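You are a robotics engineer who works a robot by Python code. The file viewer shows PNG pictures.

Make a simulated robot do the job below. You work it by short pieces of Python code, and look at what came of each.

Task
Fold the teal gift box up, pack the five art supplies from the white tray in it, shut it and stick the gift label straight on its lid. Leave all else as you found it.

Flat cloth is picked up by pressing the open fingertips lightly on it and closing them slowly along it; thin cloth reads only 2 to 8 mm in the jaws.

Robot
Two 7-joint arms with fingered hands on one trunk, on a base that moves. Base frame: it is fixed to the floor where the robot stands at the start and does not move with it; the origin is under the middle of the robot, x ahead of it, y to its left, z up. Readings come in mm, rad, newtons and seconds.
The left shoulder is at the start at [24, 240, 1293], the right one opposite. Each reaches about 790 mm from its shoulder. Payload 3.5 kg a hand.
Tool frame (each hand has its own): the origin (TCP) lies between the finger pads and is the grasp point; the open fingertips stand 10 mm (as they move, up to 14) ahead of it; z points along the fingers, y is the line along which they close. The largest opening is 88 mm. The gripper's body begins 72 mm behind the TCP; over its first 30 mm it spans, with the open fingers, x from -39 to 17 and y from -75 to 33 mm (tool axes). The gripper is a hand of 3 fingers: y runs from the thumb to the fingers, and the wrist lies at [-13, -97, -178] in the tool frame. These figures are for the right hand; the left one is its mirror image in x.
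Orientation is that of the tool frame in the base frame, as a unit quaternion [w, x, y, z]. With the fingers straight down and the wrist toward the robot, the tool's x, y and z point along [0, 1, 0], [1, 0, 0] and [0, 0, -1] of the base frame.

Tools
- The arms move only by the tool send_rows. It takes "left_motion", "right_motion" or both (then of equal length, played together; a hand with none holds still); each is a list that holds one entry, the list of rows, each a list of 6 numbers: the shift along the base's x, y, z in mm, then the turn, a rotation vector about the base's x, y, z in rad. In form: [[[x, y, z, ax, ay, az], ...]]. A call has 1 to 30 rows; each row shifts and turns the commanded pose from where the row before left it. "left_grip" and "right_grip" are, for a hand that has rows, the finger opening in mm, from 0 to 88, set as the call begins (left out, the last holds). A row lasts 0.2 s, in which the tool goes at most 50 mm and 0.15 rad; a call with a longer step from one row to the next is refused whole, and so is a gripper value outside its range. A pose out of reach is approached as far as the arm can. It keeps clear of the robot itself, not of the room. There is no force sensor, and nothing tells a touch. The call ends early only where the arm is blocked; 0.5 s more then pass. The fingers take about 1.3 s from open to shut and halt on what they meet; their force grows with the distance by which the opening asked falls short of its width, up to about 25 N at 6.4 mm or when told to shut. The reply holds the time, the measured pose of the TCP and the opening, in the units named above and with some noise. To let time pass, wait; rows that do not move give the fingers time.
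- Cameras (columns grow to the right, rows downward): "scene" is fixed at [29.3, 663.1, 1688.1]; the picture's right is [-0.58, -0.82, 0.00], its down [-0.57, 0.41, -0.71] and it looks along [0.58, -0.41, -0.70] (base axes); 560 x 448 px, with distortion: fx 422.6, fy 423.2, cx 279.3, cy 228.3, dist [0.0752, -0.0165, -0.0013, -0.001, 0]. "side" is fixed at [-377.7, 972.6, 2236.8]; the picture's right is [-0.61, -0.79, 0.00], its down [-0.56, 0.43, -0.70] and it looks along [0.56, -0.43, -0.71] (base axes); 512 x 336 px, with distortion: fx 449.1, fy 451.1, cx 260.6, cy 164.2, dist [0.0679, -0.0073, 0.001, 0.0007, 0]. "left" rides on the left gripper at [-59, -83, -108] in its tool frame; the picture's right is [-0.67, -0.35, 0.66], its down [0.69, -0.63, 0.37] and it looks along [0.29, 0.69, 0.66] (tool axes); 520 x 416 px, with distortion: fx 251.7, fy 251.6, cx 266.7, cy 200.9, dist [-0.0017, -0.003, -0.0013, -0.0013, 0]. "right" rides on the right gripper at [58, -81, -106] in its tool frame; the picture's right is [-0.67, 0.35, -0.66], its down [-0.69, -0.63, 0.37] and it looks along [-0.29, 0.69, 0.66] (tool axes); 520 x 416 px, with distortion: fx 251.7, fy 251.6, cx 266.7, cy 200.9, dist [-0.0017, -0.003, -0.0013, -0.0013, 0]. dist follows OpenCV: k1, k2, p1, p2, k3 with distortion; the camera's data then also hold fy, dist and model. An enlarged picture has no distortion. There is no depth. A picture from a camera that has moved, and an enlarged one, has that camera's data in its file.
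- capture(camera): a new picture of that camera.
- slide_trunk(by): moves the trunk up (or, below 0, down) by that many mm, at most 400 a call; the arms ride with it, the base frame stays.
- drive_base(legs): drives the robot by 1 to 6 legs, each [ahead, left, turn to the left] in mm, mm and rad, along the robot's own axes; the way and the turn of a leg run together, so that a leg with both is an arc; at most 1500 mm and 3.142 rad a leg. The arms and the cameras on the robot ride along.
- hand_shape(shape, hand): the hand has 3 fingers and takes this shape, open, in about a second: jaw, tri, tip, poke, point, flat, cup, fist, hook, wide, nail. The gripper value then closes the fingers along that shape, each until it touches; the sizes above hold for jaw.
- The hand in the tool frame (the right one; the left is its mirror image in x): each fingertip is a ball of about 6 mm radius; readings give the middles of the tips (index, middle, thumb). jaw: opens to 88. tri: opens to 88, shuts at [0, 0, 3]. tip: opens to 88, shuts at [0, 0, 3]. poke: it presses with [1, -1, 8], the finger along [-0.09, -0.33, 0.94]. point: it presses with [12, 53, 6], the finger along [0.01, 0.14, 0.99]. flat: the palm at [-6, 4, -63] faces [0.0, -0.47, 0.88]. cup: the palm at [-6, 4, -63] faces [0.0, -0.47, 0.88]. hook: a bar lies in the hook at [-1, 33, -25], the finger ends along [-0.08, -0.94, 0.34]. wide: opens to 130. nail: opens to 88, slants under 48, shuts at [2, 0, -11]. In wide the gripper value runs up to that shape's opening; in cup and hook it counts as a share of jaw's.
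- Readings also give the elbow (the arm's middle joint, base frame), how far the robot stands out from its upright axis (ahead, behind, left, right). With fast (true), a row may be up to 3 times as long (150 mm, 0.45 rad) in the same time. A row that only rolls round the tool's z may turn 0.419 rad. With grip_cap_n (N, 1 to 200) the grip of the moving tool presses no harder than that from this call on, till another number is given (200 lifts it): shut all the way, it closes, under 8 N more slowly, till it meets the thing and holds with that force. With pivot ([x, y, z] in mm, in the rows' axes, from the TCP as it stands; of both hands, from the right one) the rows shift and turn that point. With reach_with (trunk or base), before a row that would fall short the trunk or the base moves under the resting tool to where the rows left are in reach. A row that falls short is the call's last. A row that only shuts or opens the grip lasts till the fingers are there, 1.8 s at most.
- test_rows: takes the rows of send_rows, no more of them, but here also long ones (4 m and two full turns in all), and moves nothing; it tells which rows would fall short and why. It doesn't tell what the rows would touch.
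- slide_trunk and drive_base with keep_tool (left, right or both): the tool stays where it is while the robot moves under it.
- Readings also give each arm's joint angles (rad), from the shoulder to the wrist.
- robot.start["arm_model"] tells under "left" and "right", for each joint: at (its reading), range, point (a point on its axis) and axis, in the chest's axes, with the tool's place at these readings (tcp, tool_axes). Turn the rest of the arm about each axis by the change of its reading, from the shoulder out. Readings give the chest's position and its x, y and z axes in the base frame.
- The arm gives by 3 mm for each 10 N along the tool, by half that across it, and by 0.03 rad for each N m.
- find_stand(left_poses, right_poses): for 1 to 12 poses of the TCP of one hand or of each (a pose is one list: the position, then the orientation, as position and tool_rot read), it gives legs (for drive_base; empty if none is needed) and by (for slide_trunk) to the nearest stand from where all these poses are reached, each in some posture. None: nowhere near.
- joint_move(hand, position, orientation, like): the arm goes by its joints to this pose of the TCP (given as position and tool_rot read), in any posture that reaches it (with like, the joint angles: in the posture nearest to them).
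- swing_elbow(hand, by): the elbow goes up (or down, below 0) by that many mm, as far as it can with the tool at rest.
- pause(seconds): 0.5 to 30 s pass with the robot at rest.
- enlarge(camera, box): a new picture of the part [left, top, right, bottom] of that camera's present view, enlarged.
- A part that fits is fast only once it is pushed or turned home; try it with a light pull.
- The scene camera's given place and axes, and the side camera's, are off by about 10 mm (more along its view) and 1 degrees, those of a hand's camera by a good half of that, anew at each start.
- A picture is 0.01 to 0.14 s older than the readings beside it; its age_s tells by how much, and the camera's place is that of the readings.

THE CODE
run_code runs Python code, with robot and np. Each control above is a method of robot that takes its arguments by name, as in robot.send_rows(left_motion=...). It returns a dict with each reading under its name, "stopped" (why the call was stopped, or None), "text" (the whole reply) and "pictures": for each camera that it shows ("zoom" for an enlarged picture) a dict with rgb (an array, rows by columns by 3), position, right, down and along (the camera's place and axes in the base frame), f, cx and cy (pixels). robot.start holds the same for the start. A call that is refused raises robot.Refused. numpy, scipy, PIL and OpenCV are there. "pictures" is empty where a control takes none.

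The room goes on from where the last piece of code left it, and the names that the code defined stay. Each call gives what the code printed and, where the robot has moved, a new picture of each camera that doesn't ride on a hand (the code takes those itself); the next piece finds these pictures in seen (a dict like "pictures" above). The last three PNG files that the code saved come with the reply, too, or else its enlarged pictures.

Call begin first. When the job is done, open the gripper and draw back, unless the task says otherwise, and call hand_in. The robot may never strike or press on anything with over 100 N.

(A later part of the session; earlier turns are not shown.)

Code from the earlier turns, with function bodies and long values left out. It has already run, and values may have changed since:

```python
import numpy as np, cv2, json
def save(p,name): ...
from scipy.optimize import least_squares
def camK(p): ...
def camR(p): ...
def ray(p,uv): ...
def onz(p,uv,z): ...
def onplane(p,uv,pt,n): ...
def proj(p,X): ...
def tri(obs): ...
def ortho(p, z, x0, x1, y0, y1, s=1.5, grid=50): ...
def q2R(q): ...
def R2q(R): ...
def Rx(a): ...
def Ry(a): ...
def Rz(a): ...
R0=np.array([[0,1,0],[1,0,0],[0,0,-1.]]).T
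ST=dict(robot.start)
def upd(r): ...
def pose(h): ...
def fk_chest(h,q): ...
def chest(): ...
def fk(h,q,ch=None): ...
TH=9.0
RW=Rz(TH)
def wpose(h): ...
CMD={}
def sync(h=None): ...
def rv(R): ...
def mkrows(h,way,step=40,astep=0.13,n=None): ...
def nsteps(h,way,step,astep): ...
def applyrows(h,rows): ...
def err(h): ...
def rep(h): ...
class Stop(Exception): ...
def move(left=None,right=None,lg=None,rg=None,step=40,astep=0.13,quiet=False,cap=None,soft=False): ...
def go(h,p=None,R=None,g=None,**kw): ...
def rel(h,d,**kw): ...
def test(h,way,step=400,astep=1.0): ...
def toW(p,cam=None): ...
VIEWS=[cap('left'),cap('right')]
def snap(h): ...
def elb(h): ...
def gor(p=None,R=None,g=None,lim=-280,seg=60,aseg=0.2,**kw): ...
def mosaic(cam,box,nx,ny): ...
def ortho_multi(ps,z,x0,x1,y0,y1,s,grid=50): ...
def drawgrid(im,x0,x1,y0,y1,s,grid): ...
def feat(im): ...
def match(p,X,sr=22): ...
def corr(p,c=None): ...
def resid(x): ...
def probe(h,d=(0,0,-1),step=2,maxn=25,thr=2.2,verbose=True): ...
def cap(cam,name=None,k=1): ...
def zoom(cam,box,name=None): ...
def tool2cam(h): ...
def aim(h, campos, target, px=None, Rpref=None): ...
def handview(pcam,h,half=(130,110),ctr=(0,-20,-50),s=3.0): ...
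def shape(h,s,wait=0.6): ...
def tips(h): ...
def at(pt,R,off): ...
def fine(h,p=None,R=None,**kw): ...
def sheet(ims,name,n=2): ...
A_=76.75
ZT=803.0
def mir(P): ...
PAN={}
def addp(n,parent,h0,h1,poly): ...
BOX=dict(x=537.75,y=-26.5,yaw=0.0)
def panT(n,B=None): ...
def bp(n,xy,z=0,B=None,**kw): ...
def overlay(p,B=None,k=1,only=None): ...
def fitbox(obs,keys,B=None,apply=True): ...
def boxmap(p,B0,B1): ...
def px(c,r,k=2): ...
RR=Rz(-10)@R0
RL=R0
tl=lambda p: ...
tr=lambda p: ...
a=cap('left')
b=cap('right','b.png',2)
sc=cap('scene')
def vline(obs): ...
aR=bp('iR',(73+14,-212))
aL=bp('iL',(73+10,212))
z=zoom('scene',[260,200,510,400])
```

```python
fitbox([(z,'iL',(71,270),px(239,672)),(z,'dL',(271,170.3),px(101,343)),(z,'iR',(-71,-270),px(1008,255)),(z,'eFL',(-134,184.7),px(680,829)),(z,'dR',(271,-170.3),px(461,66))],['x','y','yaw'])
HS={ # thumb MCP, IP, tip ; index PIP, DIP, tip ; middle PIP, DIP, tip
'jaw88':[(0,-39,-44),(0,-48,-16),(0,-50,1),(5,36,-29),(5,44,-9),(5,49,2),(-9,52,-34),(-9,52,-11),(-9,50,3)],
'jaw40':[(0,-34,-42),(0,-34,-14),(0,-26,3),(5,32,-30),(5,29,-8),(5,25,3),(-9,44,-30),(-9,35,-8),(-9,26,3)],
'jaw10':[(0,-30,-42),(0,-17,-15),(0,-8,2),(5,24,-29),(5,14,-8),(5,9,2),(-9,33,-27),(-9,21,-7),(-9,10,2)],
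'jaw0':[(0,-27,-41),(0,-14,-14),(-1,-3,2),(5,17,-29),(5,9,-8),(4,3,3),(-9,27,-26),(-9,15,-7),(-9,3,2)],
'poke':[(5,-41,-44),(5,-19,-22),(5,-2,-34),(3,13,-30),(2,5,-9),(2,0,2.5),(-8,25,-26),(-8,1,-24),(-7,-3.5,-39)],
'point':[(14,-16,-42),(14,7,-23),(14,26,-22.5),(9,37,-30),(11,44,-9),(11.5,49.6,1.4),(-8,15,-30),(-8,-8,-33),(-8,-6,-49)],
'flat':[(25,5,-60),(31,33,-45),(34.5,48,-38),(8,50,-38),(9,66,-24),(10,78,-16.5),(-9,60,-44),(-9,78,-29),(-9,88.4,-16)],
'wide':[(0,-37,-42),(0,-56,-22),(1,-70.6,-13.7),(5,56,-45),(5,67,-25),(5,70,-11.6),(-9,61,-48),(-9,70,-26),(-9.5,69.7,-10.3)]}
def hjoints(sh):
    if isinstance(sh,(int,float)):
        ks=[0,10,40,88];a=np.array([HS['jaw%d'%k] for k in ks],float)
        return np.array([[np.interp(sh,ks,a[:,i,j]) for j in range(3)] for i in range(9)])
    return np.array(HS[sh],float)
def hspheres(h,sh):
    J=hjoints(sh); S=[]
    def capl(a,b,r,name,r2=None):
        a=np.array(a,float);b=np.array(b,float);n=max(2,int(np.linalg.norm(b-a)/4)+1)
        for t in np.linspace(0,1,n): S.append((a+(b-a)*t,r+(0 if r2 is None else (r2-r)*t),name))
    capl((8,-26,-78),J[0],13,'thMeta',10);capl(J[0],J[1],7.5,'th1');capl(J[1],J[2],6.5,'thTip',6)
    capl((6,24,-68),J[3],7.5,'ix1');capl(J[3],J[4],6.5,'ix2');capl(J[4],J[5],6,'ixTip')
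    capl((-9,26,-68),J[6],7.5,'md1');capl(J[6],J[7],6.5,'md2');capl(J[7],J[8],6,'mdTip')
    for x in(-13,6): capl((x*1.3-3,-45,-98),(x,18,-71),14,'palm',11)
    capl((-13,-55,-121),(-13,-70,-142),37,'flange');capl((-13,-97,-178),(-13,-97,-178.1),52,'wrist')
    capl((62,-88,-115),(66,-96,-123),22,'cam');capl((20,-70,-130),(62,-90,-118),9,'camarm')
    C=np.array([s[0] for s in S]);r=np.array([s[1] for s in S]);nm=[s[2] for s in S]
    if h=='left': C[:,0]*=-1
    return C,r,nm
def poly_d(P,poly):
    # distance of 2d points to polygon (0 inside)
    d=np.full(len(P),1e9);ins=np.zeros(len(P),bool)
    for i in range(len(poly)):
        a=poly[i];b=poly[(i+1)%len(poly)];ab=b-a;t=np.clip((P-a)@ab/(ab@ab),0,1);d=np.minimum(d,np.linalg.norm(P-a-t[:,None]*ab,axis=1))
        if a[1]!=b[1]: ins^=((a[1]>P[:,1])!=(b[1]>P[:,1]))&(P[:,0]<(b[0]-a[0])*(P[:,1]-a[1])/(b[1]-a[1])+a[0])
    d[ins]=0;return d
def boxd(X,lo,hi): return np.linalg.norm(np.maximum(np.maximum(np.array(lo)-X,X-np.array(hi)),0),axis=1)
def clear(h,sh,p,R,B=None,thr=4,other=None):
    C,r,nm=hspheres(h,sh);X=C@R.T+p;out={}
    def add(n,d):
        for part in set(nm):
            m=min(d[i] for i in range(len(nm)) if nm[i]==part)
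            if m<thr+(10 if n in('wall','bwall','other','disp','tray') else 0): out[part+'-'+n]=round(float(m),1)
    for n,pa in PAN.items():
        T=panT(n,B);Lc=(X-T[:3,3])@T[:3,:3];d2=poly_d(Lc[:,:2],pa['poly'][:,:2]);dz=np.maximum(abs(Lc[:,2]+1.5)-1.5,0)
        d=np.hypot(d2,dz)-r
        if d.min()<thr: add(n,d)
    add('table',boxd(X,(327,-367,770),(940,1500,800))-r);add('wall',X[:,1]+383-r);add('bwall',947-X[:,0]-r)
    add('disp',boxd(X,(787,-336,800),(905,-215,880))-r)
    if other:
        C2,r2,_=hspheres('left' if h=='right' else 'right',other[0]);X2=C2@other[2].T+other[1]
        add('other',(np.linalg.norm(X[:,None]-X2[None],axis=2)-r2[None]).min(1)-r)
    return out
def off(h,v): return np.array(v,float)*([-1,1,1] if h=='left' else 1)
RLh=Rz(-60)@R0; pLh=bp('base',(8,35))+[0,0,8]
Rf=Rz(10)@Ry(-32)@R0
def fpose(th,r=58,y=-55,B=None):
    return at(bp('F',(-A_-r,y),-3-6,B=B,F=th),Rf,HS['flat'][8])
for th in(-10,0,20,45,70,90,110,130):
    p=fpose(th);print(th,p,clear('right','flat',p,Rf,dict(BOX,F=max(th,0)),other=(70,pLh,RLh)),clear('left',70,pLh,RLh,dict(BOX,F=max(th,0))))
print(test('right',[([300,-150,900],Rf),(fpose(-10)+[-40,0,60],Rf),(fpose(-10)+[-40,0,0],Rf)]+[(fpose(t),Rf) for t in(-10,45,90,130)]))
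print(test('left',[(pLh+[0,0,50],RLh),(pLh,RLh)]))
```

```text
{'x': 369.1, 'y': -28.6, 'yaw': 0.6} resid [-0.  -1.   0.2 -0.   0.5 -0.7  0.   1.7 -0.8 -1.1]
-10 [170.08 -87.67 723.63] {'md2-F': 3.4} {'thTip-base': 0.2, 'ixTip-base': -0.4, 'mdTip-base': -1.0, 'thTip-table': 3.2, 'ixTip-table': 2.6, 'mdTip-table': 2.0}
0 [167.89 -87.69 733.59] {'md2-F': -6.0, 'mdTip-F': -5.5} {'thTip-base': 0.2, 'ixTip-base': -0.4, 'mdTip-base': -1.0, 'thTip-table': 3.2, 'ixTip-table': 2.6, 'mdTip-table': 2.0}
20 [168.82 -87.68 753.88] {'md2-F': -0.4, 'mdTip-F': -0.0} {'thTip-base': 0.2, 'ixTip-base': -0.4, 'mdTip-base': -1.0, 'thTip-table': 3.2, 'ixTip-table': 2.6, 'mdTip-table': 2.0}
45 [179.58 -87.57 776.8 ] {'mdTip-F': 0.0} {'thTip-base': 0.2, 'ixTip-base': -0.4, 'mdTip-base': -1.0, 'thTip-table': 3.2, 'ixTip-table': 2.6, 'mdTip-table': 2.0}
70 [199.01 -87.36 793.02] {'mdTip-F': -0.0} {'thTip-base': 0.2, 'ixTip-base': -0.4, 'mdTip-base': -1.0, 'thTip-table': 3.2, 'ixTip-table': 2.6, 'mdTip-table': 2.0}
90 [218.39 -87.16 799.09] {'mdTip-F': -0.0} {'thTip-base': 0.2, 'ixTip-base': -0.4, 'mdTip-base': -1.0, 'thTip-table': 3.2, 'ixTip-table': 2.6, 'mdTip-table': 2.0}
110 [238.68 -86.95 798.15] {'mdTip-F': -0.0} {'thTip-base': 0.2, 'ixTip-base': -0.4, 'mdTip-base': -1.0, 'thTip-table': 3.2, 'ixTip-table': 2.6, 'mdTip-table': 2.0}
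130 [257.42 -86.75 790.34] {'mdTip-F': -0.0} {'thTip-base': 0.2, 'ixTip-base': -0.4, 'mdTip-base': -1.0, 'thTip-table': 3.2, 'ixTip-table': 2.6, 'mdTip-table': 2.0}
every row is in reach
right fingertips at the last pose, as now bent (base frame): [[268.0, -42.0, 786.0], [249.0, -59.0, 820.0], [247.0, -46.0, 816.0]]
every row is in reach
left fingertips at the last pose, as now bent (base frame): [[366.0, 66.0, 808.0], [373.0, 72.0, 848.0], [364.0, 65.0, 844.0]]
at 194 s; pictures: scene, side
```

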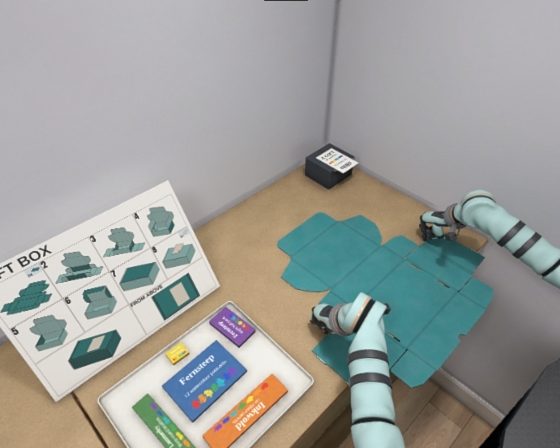

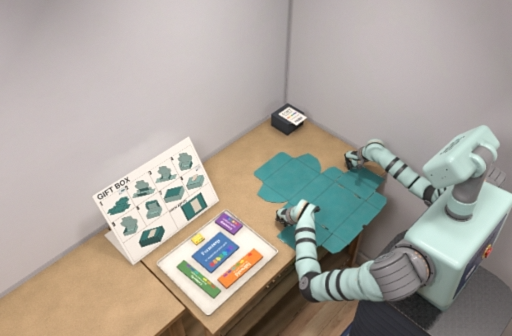

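```python
move(left=[(CMD['left'][0]+[5,0,60],RL)],right=[(CMD['right'][0]+[5,0,60],RR)],step=20,quiet=True)
shape('left','jaw'); go('left',g=70,quiet=True); sync()
def press(h,p,R,g=None,depth=3,above=40):
    p=np.array(p,float)
    fine(h,p+[0,0,above],R,g=g) if h=='left' else fine(h,p+[0,0,above],R,g=g)
    go(h,p+[0,0,8],R,quiet=True); upd(robot.pause(seconds=0.5)); 
    go(h,p-[0,0,depth],R,step=4); print(tips(h))
press('left',pLh+[0,0,1],RLh)
shape('right','flat'); sync('right')
gor([260,-150,860],Rz(5)@Ry(-15)@R0)
gor(fpose(0)+[-35,0,70],Rf); print(ST['stands out'],tips('right'))
```

```text
left: p=[376.65   8.38 853.1 ] err=[-0.08  1.9   1.1 ] rot=[-0.23 -0.04  0.52] w=70.8 elbow=[ 191.19  346.05 1024.8 ] q=[0.922, 0.211, -0.929, 1.382, 1.089, -1.211, 0.407]
left: p=[377.28   5.35 812.5 ] err=[ 0.55 -1.14  3.5 ] rot=[-0.34 -0.06 -0.36] w=70.3 elbow=[ 178.35  334.01 1010.6 ] q=[0.887, 0.169, -0.956, 1.255, 1.045, -1.077, 0.283]
[[393.4  -32.9  809.54]
 [407.06 -24.56 809.41]
 [356.52  40.8  809.47]]
right: p=[ 260.18 -150.35  860.3 ] err=[ 0.18 -0.35  0.3 ] rot=[-0.08 -0.39  0.16] w=0.1 elbow=[-153.77 -211.45  928.2 ] q=[-0.286, 0.283, -0.054, 2.342, 0.545, -1.218, 0.422]
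right: p=[133.34 -88.85 803.1 ] err=[ 0.45 -1.16 -0.49] rot=[-0.06 -0.14  0.12] w=0.1 elbow=[-301.72 -178.4  1013.3 ] q=[-0.827, 0.267, -0.316, 2.213, 0.061, -0.087, 0.01]
[521.0, 268.0, 309.0, 341.0] [[188.93 -69.19 865.01]
 [200.48 -86.02 864.05]
 [145.7  -52.33 860.89]]
at 213 s; pictures: scene, side
```

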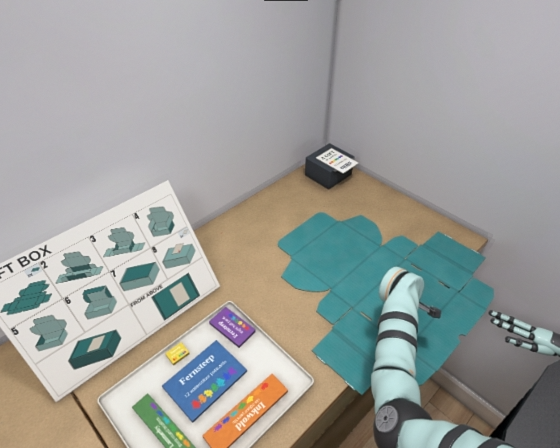

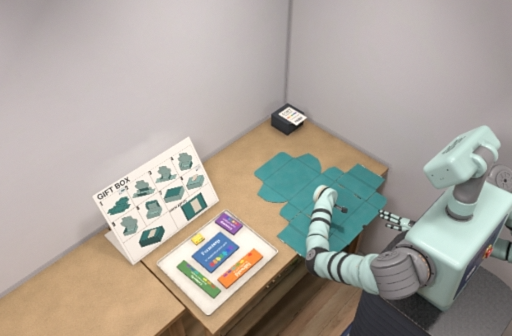

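```python
gor(fpose(-12)+[-35,0,0],Rf,seg=30)
gor(fpose(-12),Rf); print(tips('right'))
ims=[]
for th in (0,15,30,45,60):
    go('right',fpose(th),Rf,step=5,quiet=True); print(th,err('right')[0],ST['right_fingertips'][1],err('left')[0])
    if th in(15,60): ims.append(overlay(zoom('scene',[300,220,520,400]),dict(BOX,F=th)))
ims.append(overlay(cap('right'),dict(BOX,F=60)));ims.append(overlay(cap('left'),dict(BOX,F=60)))
sheet(ims,'a.png')
```

```text
right: p=[134.94 -89.61 725.4 ] err=[-0.78 -1.95  3.71] rot=[ 0.09 -0.14  0.17] w=0.1 elbow=[-273.82 -174.82  984.8 ] q=[-0.71, 0.232, -0.316, 1.894, 0.003, 0.141, -0.047]
right: p=[169.61 -89.33 722.5 ] err=[-1.11 -1.67  0.81] rot=[-0.12 -0.04  0.01] w=0.1 elbow=[-247.08 -174.09  966.7 ] q=[-0.616, 0.215, -0.302, 1.866, 0.03, 0.061, -0.019]
[[225.35 -69.71 784.29]
 [236.86 -86.57 783.33]
 [182.14 -52.77 780.23]]
0 [-0.56 -0.67 -0.09] [-8.6, 86.5, -13.9] [-0.16 -1.13  3.1 ]
15 [ 0.96  0.19 -0.05] [-9.6, 88.2, -15.3] [-0.06 -1.14  4.1 ]
30 [ 0.47 -0.81 -1.29] [-9.4, 86.3, -13.2] [-0.91  0.51  5.3 ]
45 [ 0.64 -0.    1.2 ] [-8.5, 89.6, -21.0] [-0.55 -1.06  4.7 ]
60 [ 0.18  0.07 -0.67] [-9.0, 88.3, -17.1] [ 0.39 -1.52  4.4 ]
at 223 s; pictures: scene, side, a.png
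```

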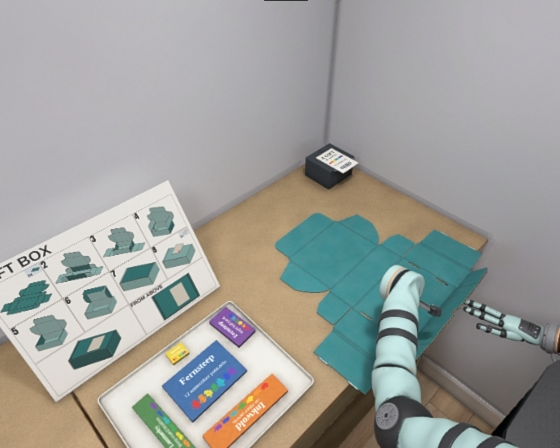

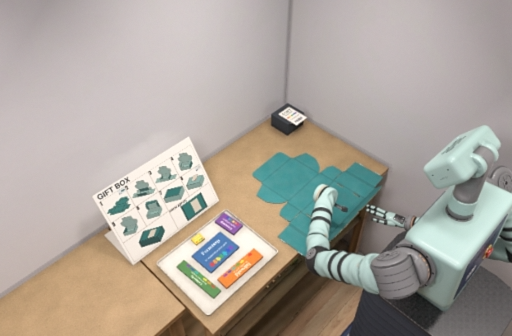

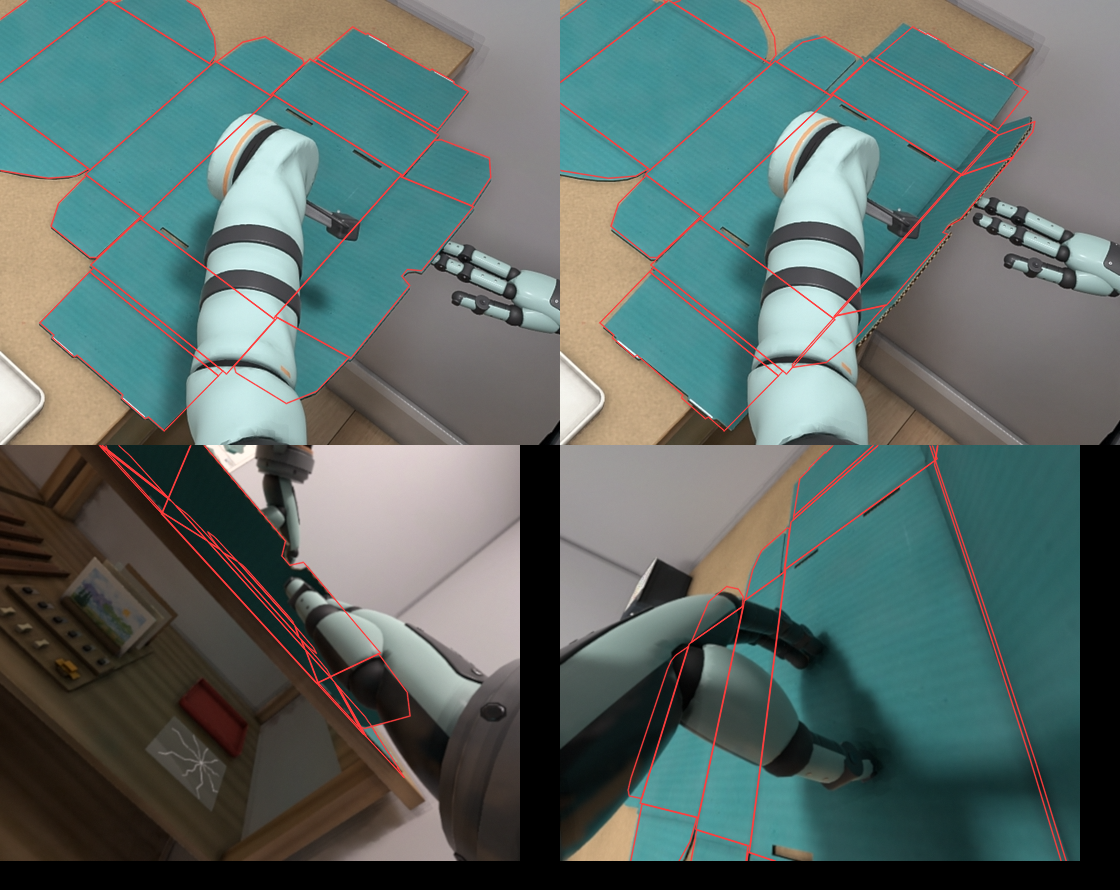

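```python
for th in (72,84,95):
    go('right',fpose(th),Rf,step=5,quiet=True); print(th,err('right')[0],ST['right_fingertips'][1],err('left')[0])
z1=zoom('scene',[380,230,520,370])
for th in (80,60,40):
    go('right',fpose(th),Rf,step=6,quiet=True)
upd(robot.pause(seconds=1))
z2=zoom('scene',[380,230,520,370])
sheet([overlay(z1,dict(BOX,F=95),1.5),overlay(z2,dict(BOX,F=60),1.5)],'a.png')
```

```text
72 [-0.63  1.27 -0.63] [-9.0, 88.3, -17.1] [ 0.4  -1.42  4.2 ]
84 [0.91 0.59 0.62] [-8.9, 89.1, -16.4] [-1.17 -2.38  3.1 ]
95 [0.49 0.2  2.38] [-7.8, 89.1, -15.7] [-1.07 -2.4   3.2 ]
at 231 s; pictures: scene, side, a.png
```

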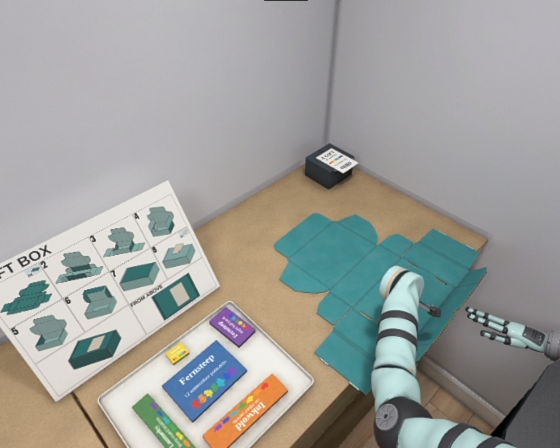

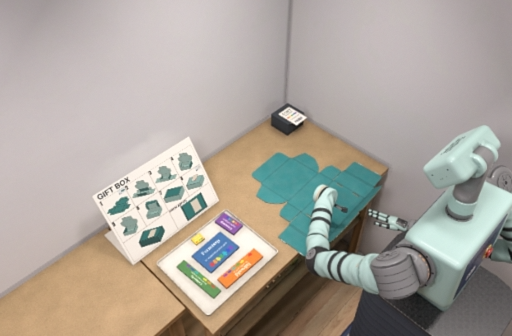

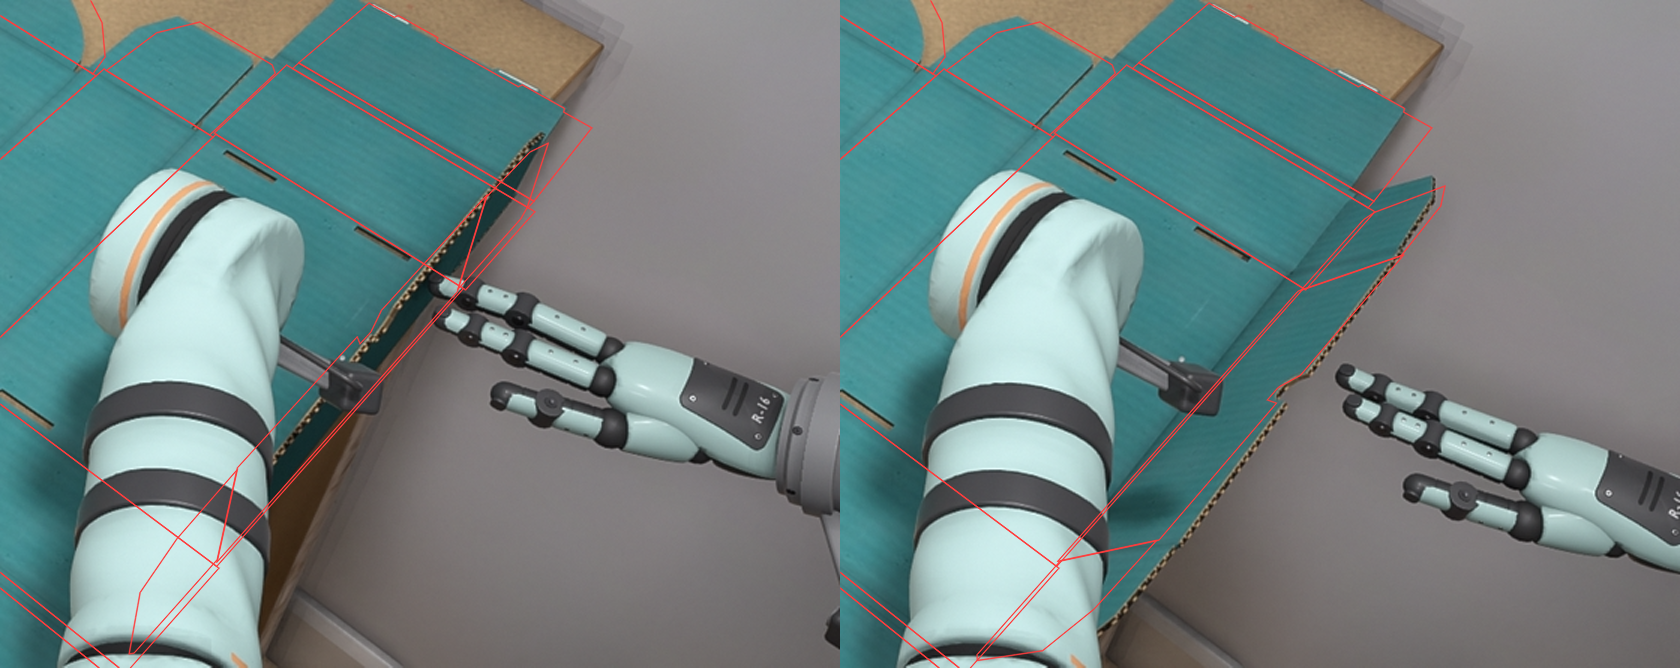

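```python
fitbox([(z2,'base',(40.5,-108.7),px(1090-840,166,1.5)),(z2,'base',(-40.5,-108.7),px(1223-840,243,1.5)),(z2,'eBR',(134,-184.7),px(1016-840,16,1.5)),(z2,'eFR',(-134,-184.7),px(1431-840,176,1.5)),(z2,'F',(-151.7,11),px(1284-840,405,1.5)),(z2,'base',(-56,108.7),px(892-840,424,1.5))],['x','y','yaw','F'],B=dict(BOX,F=55))
gor(fpose(40,y=20),Rf)
rel('left',[0,0,-1.5],quiet=True)
for th in (55,70,85,100,110,120,128):
    go('right',fpose(th,r=60,y=20),Rf,step=5,quiet=True); print(th,err('right')[0],ST['right_fingertips'][1],err('left')[0])
z1=zoom('scene',[380,230,520,370]); c1=cap('left')
upd(robot.pause(seconds=2))
for th in (110,90,70):
    go('right',fpose(th,r=60,y=20),Rf,step=6,quiet=True)
upd(robot.pause(seconds=1))
z2=zoom('scene',[380,230,520,370])
sheet([overlay(z1,dict(BOX,F=128),1.5),overlay(z2,dict(BOX,F=90),1.5)],'a.png')
```

```text
{'x': 404.9, 'y': -39.3, 'yaw': -5.5, 'F': 39.1} resid [ -5.2 -18.8 -15.  -11.9  16.6 -18.2   1.1  18.4 -35.3   0.8  40.2  24.7]
right: p=[214.65  -8.89 771.3 ] err=[ 0.3   1.11 -1.32] rot=[ 0.08 -0.19 -0.1 ] w=0.1 elbow=[-230.07  -99.94  951.5 ] q=[-0.583, -0.038, -0.377, 1.988, -0.045, -0.206, -0.051]
55 [0.85 1.9  1.17] [-9.1, 89.8, -18.0] [-0.09 -1.34  4.5 ]
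70 [-0.73  1.25  2.9 ] [-10.2, 90.4, -18.0] [-0.09 -1.34  4.5 ]
85 [0.62 1.13 1.3 ] [-8.9, 88.9, -15.4] [-0.09 -1.34  4.5 ]
100 [0.05 1.36 2.02] [-9.3, 92.0, -22.8] [-0.19 -1.32  4.5 ]
110 [ 0.64 -0.49  2.97] [-9.4, 91.5, -18.6] [-0.17 -1.22  4.4 ]
120 [-1.12  0.58  3.2 ] [-9.4, 89.2, -15.6] [-0.17 -1.22  4.4 ]
128 [0.17 1.13 4.12] [-10.6, 88.1, -15.5] [ 0.02 -1.26  4.4 ]
at 248 s; pictures: scene, side, a.png
```

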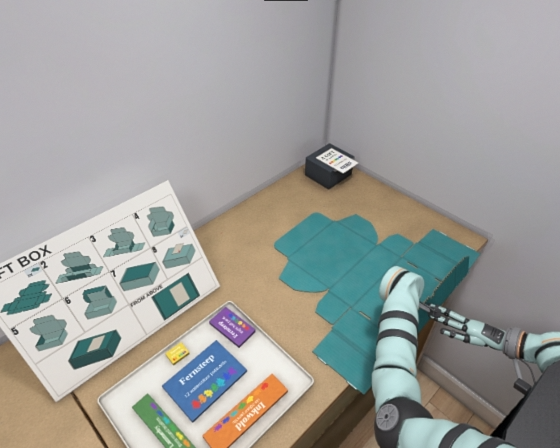

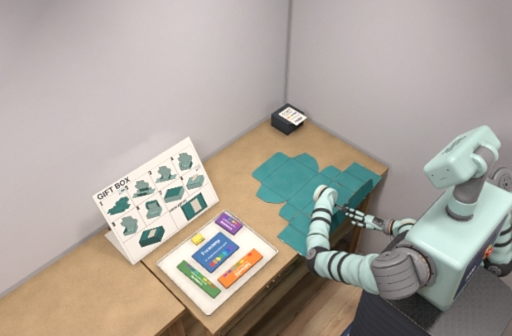

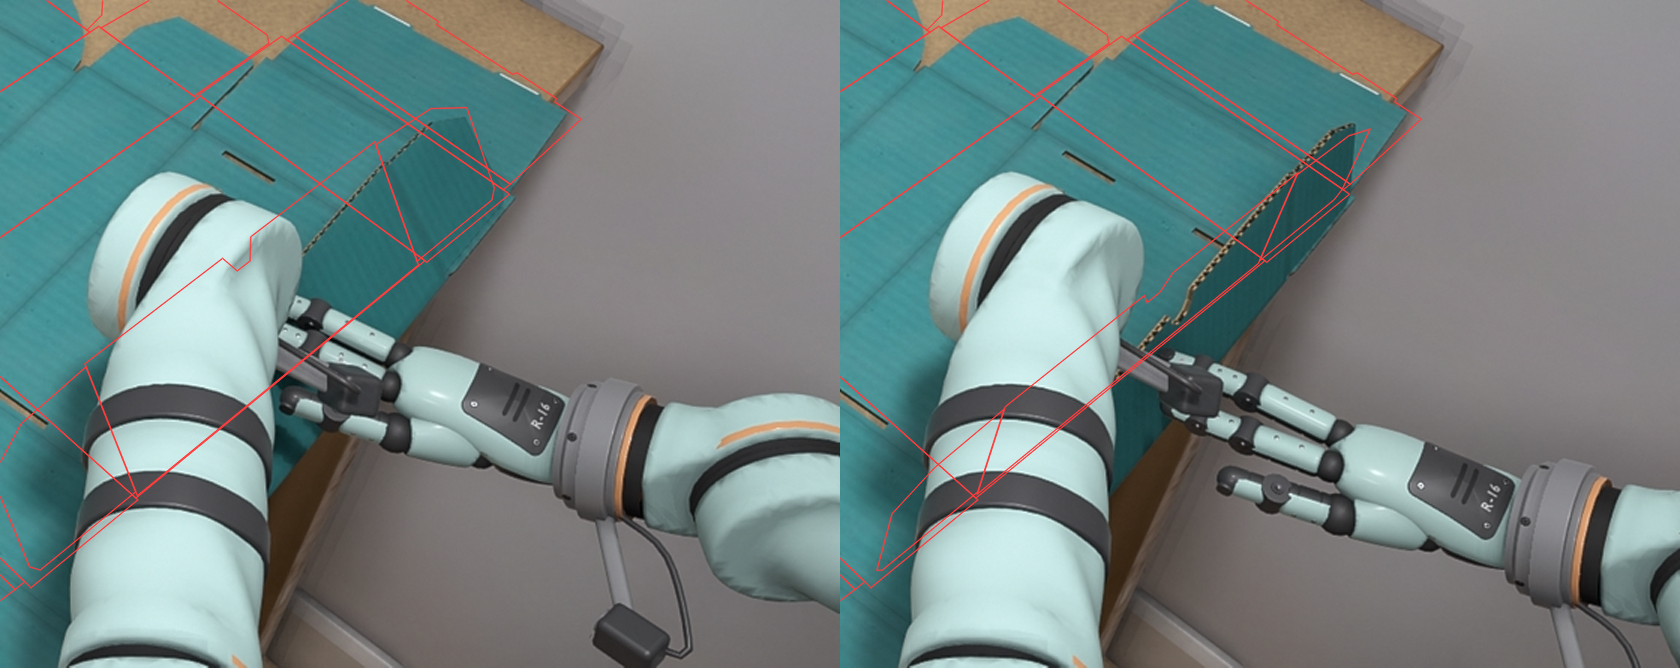

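```python
rel('right',[-60,0,10])
def fitbox(obs,keys,B=None,tol=4):
    B=dict(BOX if B is None else B)
    def f(x):
        b=dict(B,**dict(zip(keys,x))); return np.concatenate([proj(p,bp(n,xy,B=b))-np.array(uv) for p,n,xy,uv in obs])
    s=least_squares(f,[B.get(k,ZT if k=='z' else 0) for k in keys]); res=dict(zip(keys,np.round(s.x,1).tolist()))
    print(res,'resid',np.round(s.fun,1))
    if abs(s.fun).max()>tol: raise Stop('bad fit')
    BOX.update(res); return res
BOX.update(x=372,y=-28,yaw=3,F=100)
fitbox([(z2,'base',(40.5,-108.7),px(1090-840,166,1.5)),(z2,'eBR',(134,-184.7),px(1016-840,17,1.5)),(z2,'base',(-56,-108.7),px(1250-840,259,1.5)),(z2,'base',(25,108.7),px(886-840,423,1.5))],['x','y','yaw'])
z=zoom('scene',[270,200,510,400]); save(overlay(z,k=2),'a.png')
sheet([overlay(cap('right')),overlay(cap('left'))],'b.png')
```

```text
right: p=[178.99 -12.25 805.7 ] err=[ 3.05 -0.17  0.8 ] rot=[-0.12 -0.04  0.01] w=0.1 elbow=[-268.71 -107.39  980.1 ] q=[-0.719, 0.017, -0.438, 2.154, -0.103, -0.241, 0.012]
{'x': 375.0, 'y': -29.6, 'yaw': 2.6} resid [-0.8  0.   1.7 -1.7 -1.7  0.5  0.9  1. ]
at 249 s; pictures: scene, side, a.png, b.png
```

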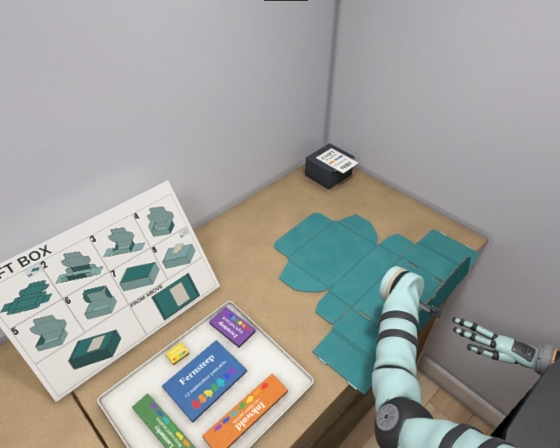

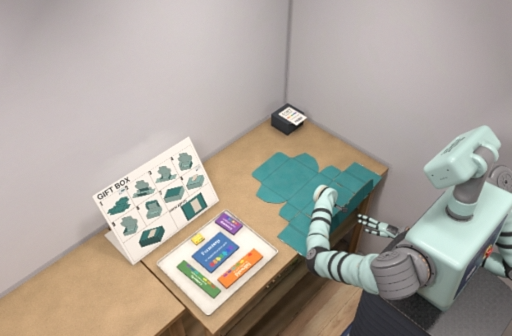

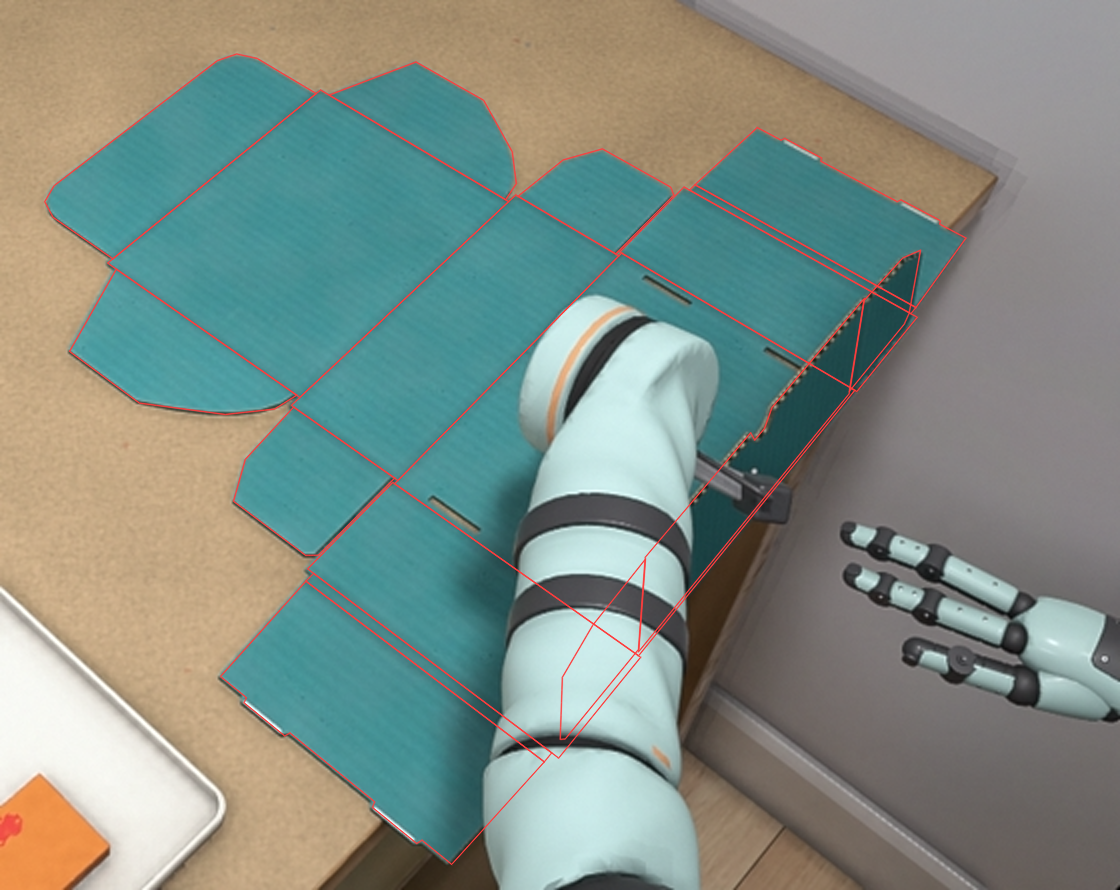

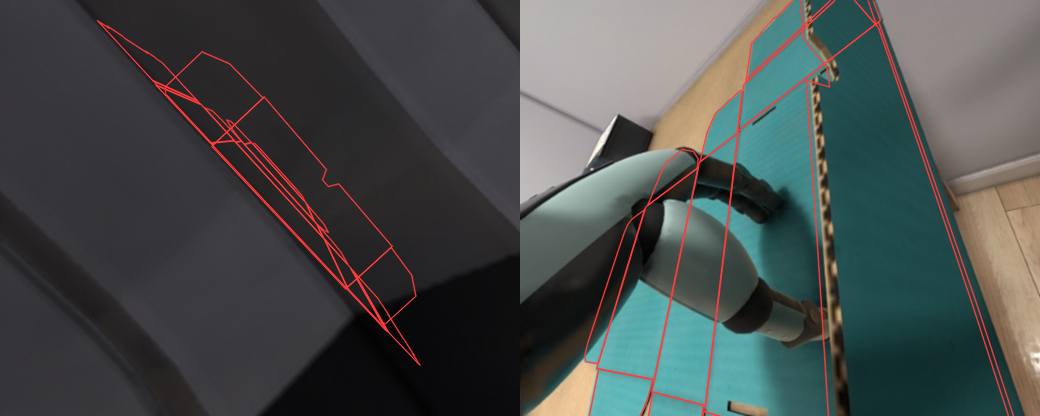

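```python
BOX['F']=99
gor([215,-130,860],Rz(10)@Ry(-20)@R0)
MT=mosaic('scene',[90,290,330,448],2,2)
save(ortho_multi(MT,812,330,800,230,800,1.8),'a.png')
save(ortho(corr(VIEWS[0]),812,330,800,230,800,1.8),'b.png')
cap('right','c.png');
```

```text
right: p=[ 214.98 -130.84  864.4 ] err=[-0.02 -0.84  4.4 ] rot=[0.15 0.09 0.29] w=0.1 elbow=[-211.29 -226.23  958.4 ] q=[-0.482, 0.36, -0.126, 2.429, 0.489, -0.956, 0.319]
Traceback (most recent call last):
  File "code43", line 4, in <module>
    MT=mosaic('scene',[90,290,330,448],2,2)
  File "code14", line 6, in mosaic
    out.append(zoom(cam,[box[0]+i*w-2,box[1]+j*h-2,box[0]+(i+1)*w+2,box[1]+(j+1)*h+2]))
               ~~~~^^^^^^^^^^^^^^^^^^^^^^^^^^^^^^^^^^^^^^^^^^^^^^^^^^^^^^^^^^^^^^^^^^^
  File "code18", line 9, in zoom
    p=corr(toW(robot.enlarge(camera=cam,box=[float(b) for b in box])['pictures']['zoom'],cam))
               ~~~~~~~~~~~~~^^^^^^^^^^^^^^^^^^^^^^^^^^^^^^^^^^^^^^^^
Refused: 450.0 is not a number from 0 to 448
at 252 s; pictures: scene, side, 420_zoom.png
```

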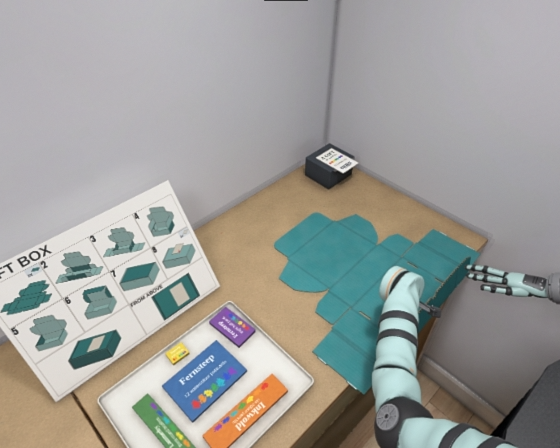

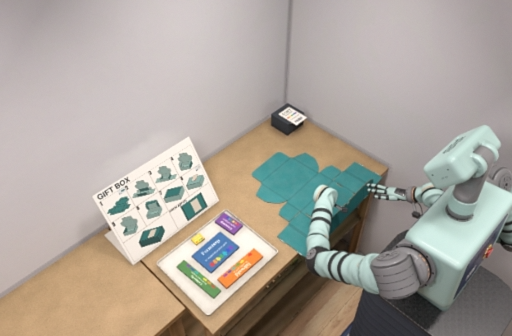

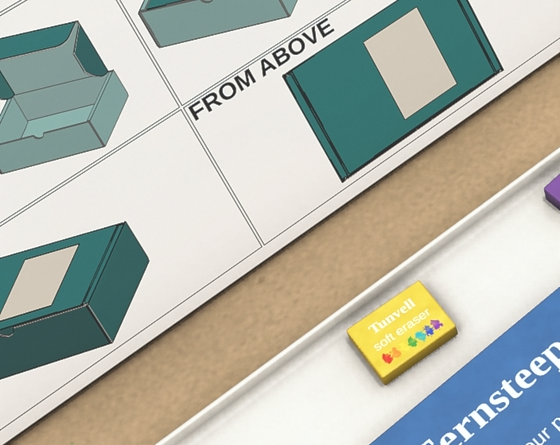

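```python
MT=mosaic('scene',[90,290,330,446],2,2)
save(ortho_multi(MT,815,330,800,230,800,1.8),'a.png')
save(ortho(corr(VIEWS[0]),815,330,800,230,800,1.8),'b.png')
cap('right','c.png');
```

```text
at 252 s; pictures: a.png, b.png, c.png
```

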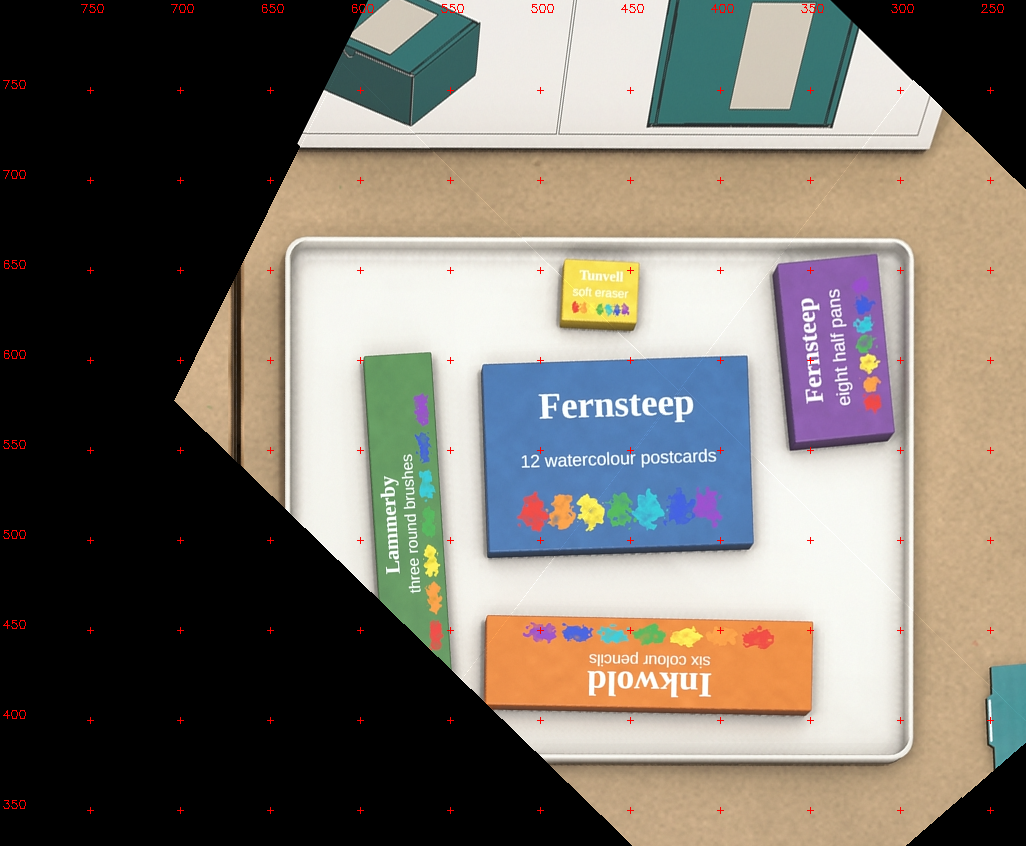

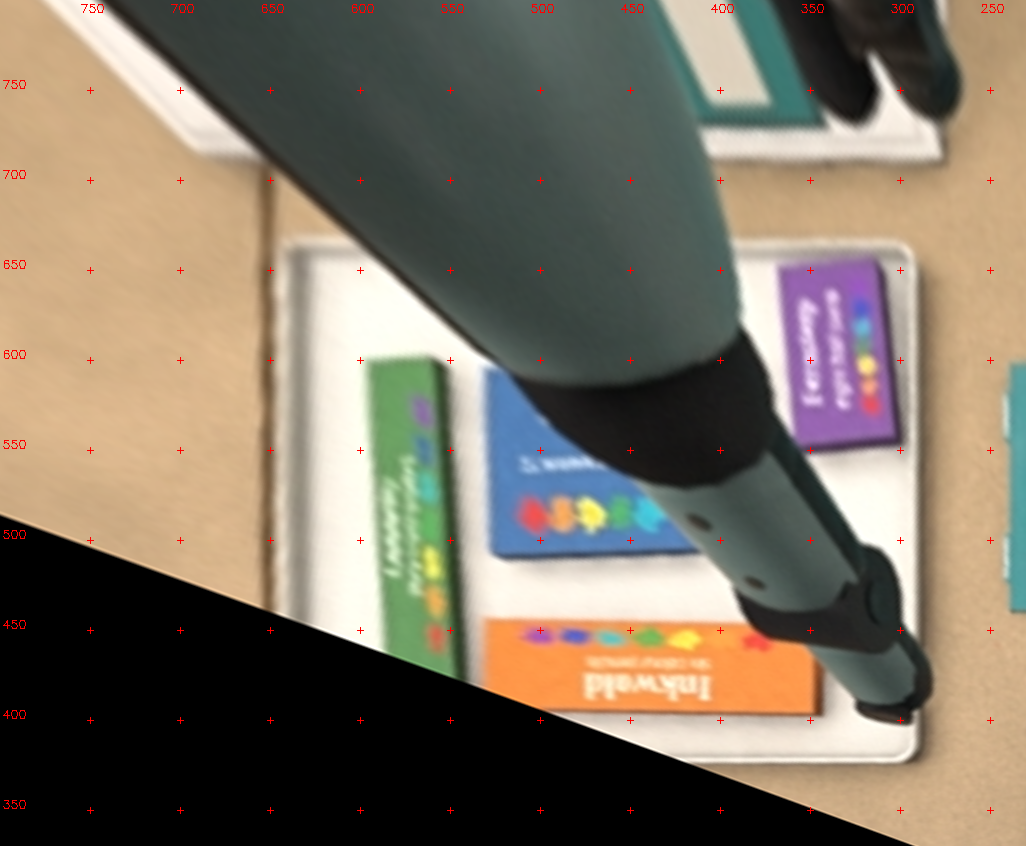

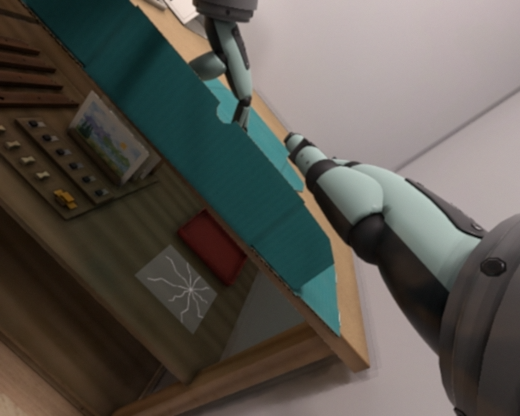

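```python
_clear=clear
def clear(h,sh,p,R,B=None,thr=4,other=None):
    out=_clear(h,sh,p,R,B,thr,other)
    C,r,nm=hspheres(h,sh);X=C@R.T+p
    for n,lo,hi in(('tray',(374,290,790),(670,644,822)),('card',(715,275,790),(950,705,1100))):
        d=boxd(X,lo,hi)-r
        if d.min()<thr+8: out[nm[int(d.argmin())]+'-'+n]=round(float(d.min()),1)
    return out
rel('left',[0,0,110]); go('left',[400,200,940],Rz(-60)@Ry(-15)@R0)
shape('right','jaw'); sync('right')
gor([280,-110,950],Rz(10)@Ry(-10)@R0,g=45); gor([320,-60,950],Rz(10)@R0)
r=upd(robot.drive_base(legs=[[110,0,0]],keep_tool='both')); rep('left');rep('right'); print(ST['robot x, y, heading'],ST['stands out'])
```

```text
left: p=[375.81   4.36 917.2 ] err=[-0.92 -2.12 -0.3 ] rot=[-0.02  0.11 -0.46] w=68.0 elbow=[ 207.15  347.78 1048.9 ] q=[1.014, 0.241, -0.885, 1.477, 1.213, -1.37, 0.504]
left: p=[400.66 200.29 938.2 ] err=[ 0.66  0.29 -1.8 ] rot=[ 0.27 -0.13 -0.09] w=68.0 elbow=[ 130.17  518.22 1040.6 ] q=[0.681, 0.759, -0.609, 1.794, 1.494, -1.065, 0.002]
right: p=[ 280.41 -110.22  948.3 ] err=[ 0.41 -0.22 -1.7 ] rot=[-0.17 -0.36 -0.23] w=44.1 elbow=[ -47.93 -210.59  918.  ] q=[0.04, 0.271, -0.063, 2.487, 0.86, -1.916, 0.754]
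right: p=[318.4  -58.93 948.1 ] err=[-1.6   1.07 -1.9 ] rot=[-0.32 -0.49 -0.2 ] w=44.1 elbow=[  41.51 -182.84  928.6 ] q=[0.323, 0.211, -0.195, 2.281, 0.988, -2.276, 1.065]
left: p=[400.36 200.94 939.7 ] err=[ 0.36  0.94 -0.3 ] rot=[ 0.15 -0.07 -0.36] w=68.0 elbow=[ 155.47  542.46 1031.1 ] q=[0.548, 0.827, -0.59, 2.044, 1.382, -1.08, 0.159]
right: p=[317.61 -58.81 948.3 ] err=[-2.39  1.19 -1.7 ] rot=[-0.32 -0.49 -0.29] w=44.1 elbow=[  54.61 -178.74  912.6 ] q=[0.176, 0.194, -0.246, 2.482, 1.004, -2.388, 1.138]
[-54.0, 100.6, 0.147] [479.0, 255.0, 511.0, 349.0]
at 263 s; pictures: scene, side
```

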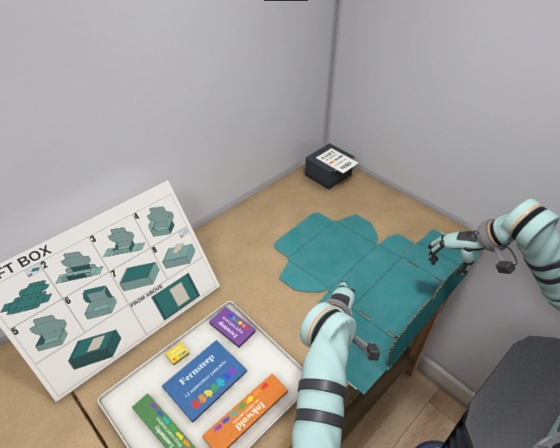

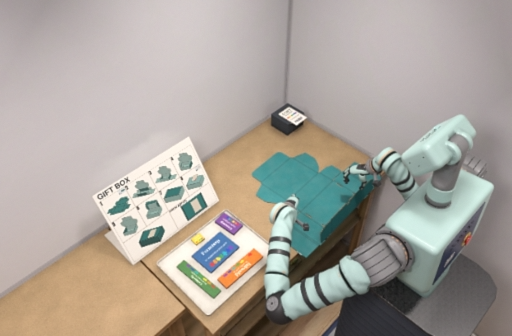

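```python
def robotW():
    x,y,hd=ST['robot x, y, heading']; p=RW.T@np.array([x,y,0]); return round(p[0],1),round(p[1],1),round(np.degrees(hd)-TH,1)
def shoulder(h): return RW.T@fk(h,ST[h+'_joint angles'])[2][1]
def wrist(h,p,R): return p+R@off(h,(-13,-97,-178))
def reach(h,p,R): return round(float(np.linalg.norm(wrist(h,np.array(p,float),R)-shoulder(h))))
r=upd(robot.drive_base(legs=[[0,0,-0.33]],keep_tool='both')); print(r['text'][:200]); rep('left');rep('right'); print(robotW(),ST['stands out'])
r=upd(robot.slide_trunk(by=-50,keep_tool='both')); rep('left');rep('right'); upd(robot.pause(seconds=0.5)); sync()
print(shoulder('left'),shoulder('right'),robotW())
Rfl=Rz(-100)@Ry(-20)@R0
pIn=at([530,55,812],Rfl,off('left',HS['flat'][8])); print(pIn,reach('left',pIn,Rfl),clear('left','flat',pIn,Rfl,dict(BOX,z=1200)))
print(test('left',[(pIn+[0,120,60],Rfl),(pIn,Rfl)]))
Rp=Rz(BOX['yaw'])@Ry(9)@R0; pP=bp('F',(-A_-45,40),-1.5); print(pP,reach('right',pP,Rp))
print(test('right',[(pP+[0,0,60],Rp),(pP,Rp),(pP+[30,0,130],Ry(20)@Rp)]))
```

```text
t: 266.0
left_position: [365.6, 261.1, 938.8]
left_tool_rot: [0.121, 0.936, 0.327, 0.044]
left_gripper_width: 68.0
left_shape: jaw
left_fingertips: [[-4.6, 40.8, 2.7], [9.3, 39.9, 3.1], [-0.3, -41.4, 
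left: p=[401.94 200.69 938.8 ] err=[ 1.94  0.69 -1.2 ] rot=[ 0.27 -0.06 -0.46] w=68.0 elbow=[ 190.17  571.69 1073.8 ] q=[0.038, 1.147, -0.232, 2.297, 1.253, -0.881, 0.293]
right: p=[317.98 -59.68 948.7 ] err=[-2.02  0.32 -1.3 ] rot=[-0.32 -0.49 -0.29] w=44.1 elbow=[  30.54 -176.04  930.5 ] q=[0.419, 0.098, -0.475, 2.206, 0.96, -2.229, 1.009]
(np.float64(-40.0), np.float64(105.2), np.float64(-19.6)) [450.0, 261.0, 590.0, 316.0]
left: p=[401.71 201.13 939.3 ] err=[ 1.71  1.13 -0.7 ] rot=[ 0.27 -0.05 -0.35] w=68.0 elbow=[ 207.57  581.18 1065.7 ] q=[0.045, 1.281, -0.073, 2.417, 1.358, -0.92, 0.419]
right: p=[317.63 -59.32 948.8 ] err=[-2.37  0.68 -1.2 ] rot=[-0.24 -0.57 -0.2 ] w=44.1 elbow=[  69.59 -128.27  886.6 ] q=[0.51, -0.101, -0.358, 2.302, 1.178, -2.693, 1.192]
[  88.94  319.33 1154.43] [ -62.96 -136.1  1156.56] (np.float64(-40.0), np.float64(105.2), np.float64(-19.5))
[534.61 132.98 766.73] 549 {'ixTip-table': 2.9, 'cam-tray': 9.4}
every row is in reach
left fingertips at the last pose, as now bent (base frame): [[502.0, 174.0, 778.0], [516.0, 174.0, 777.0], [509.0, 251.0, 750.0]]
[303.55   7.2  845.95] 346
every row is in reach
right fingertips at the last pose, as now bent (base frame): [[351.0, 69.0, 959.0], [353.0, 55.0, 959.0], [303.0, 54.0, 988.0]]
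at 268 s; pictures: scene, side
```

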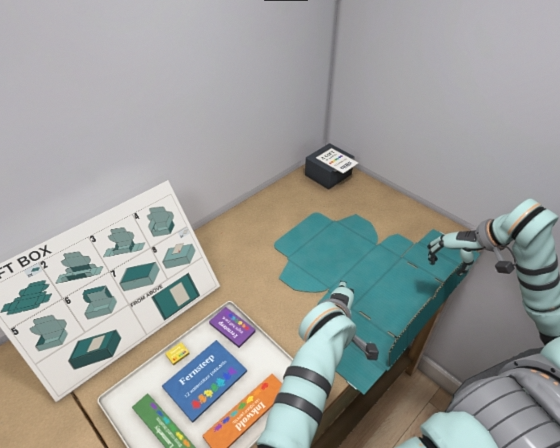

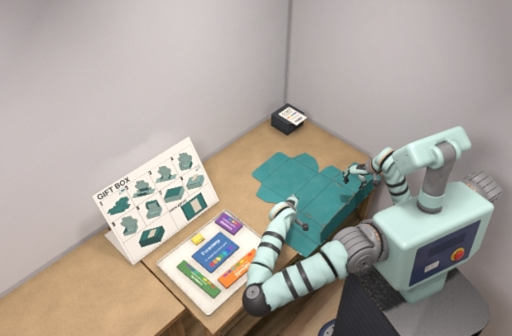

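```python
shape('left','flat'); sync('left')
go('left',pIn+[15,150,100],Rfl)
go('left',pIn+[22,150,25],Rfl); print(tips('left'))
fine('right',pP+[10,0,62],Rp,g=40)
a=cap('right'); z=zoom('scene',[270,200,510,400]); sheet([overlay(a),overlay(z)],'a.png')
```

```text
left: p=[550.07 284.45 866.2 ] err=[ 0.46  1.47 -0.53] rot=[-0.28  0.04  0.3 ] w=80.7 elbow=[ 307.16  492.11 1026.8 ] q=[0.597, 1.023, -0.304, 1.14, 2.606, -1.74, -0.998]
left: p=[556.2  280.95 791.9 ] err=[-0.41 -2.03  0.17] rot=[-0.3  -0.09  0.21] w=80.7 elbow=[316.69 450.61 995.1 ] q=[0.637, 0.867, -0.323, 0.871, 2.522, -1.768, -1.189]
[[535.15 215.5  839.31]
 [551.86 202.38 837.76]
 [517.85 255.33 844.92]]
right: p=[312.59   6.68 908.8 ] err=[-0.95 -0.51  0.85] rot=[ 0.24 -0.21 -0.14] w=40.1 elbow=[  83.47 -122.47  890.5 ] q=[0.56, -0.105, -0.609, 2.128, 1.23, -2.822, 1.662]
at 276 s; pictures: scene, side, a.png
```

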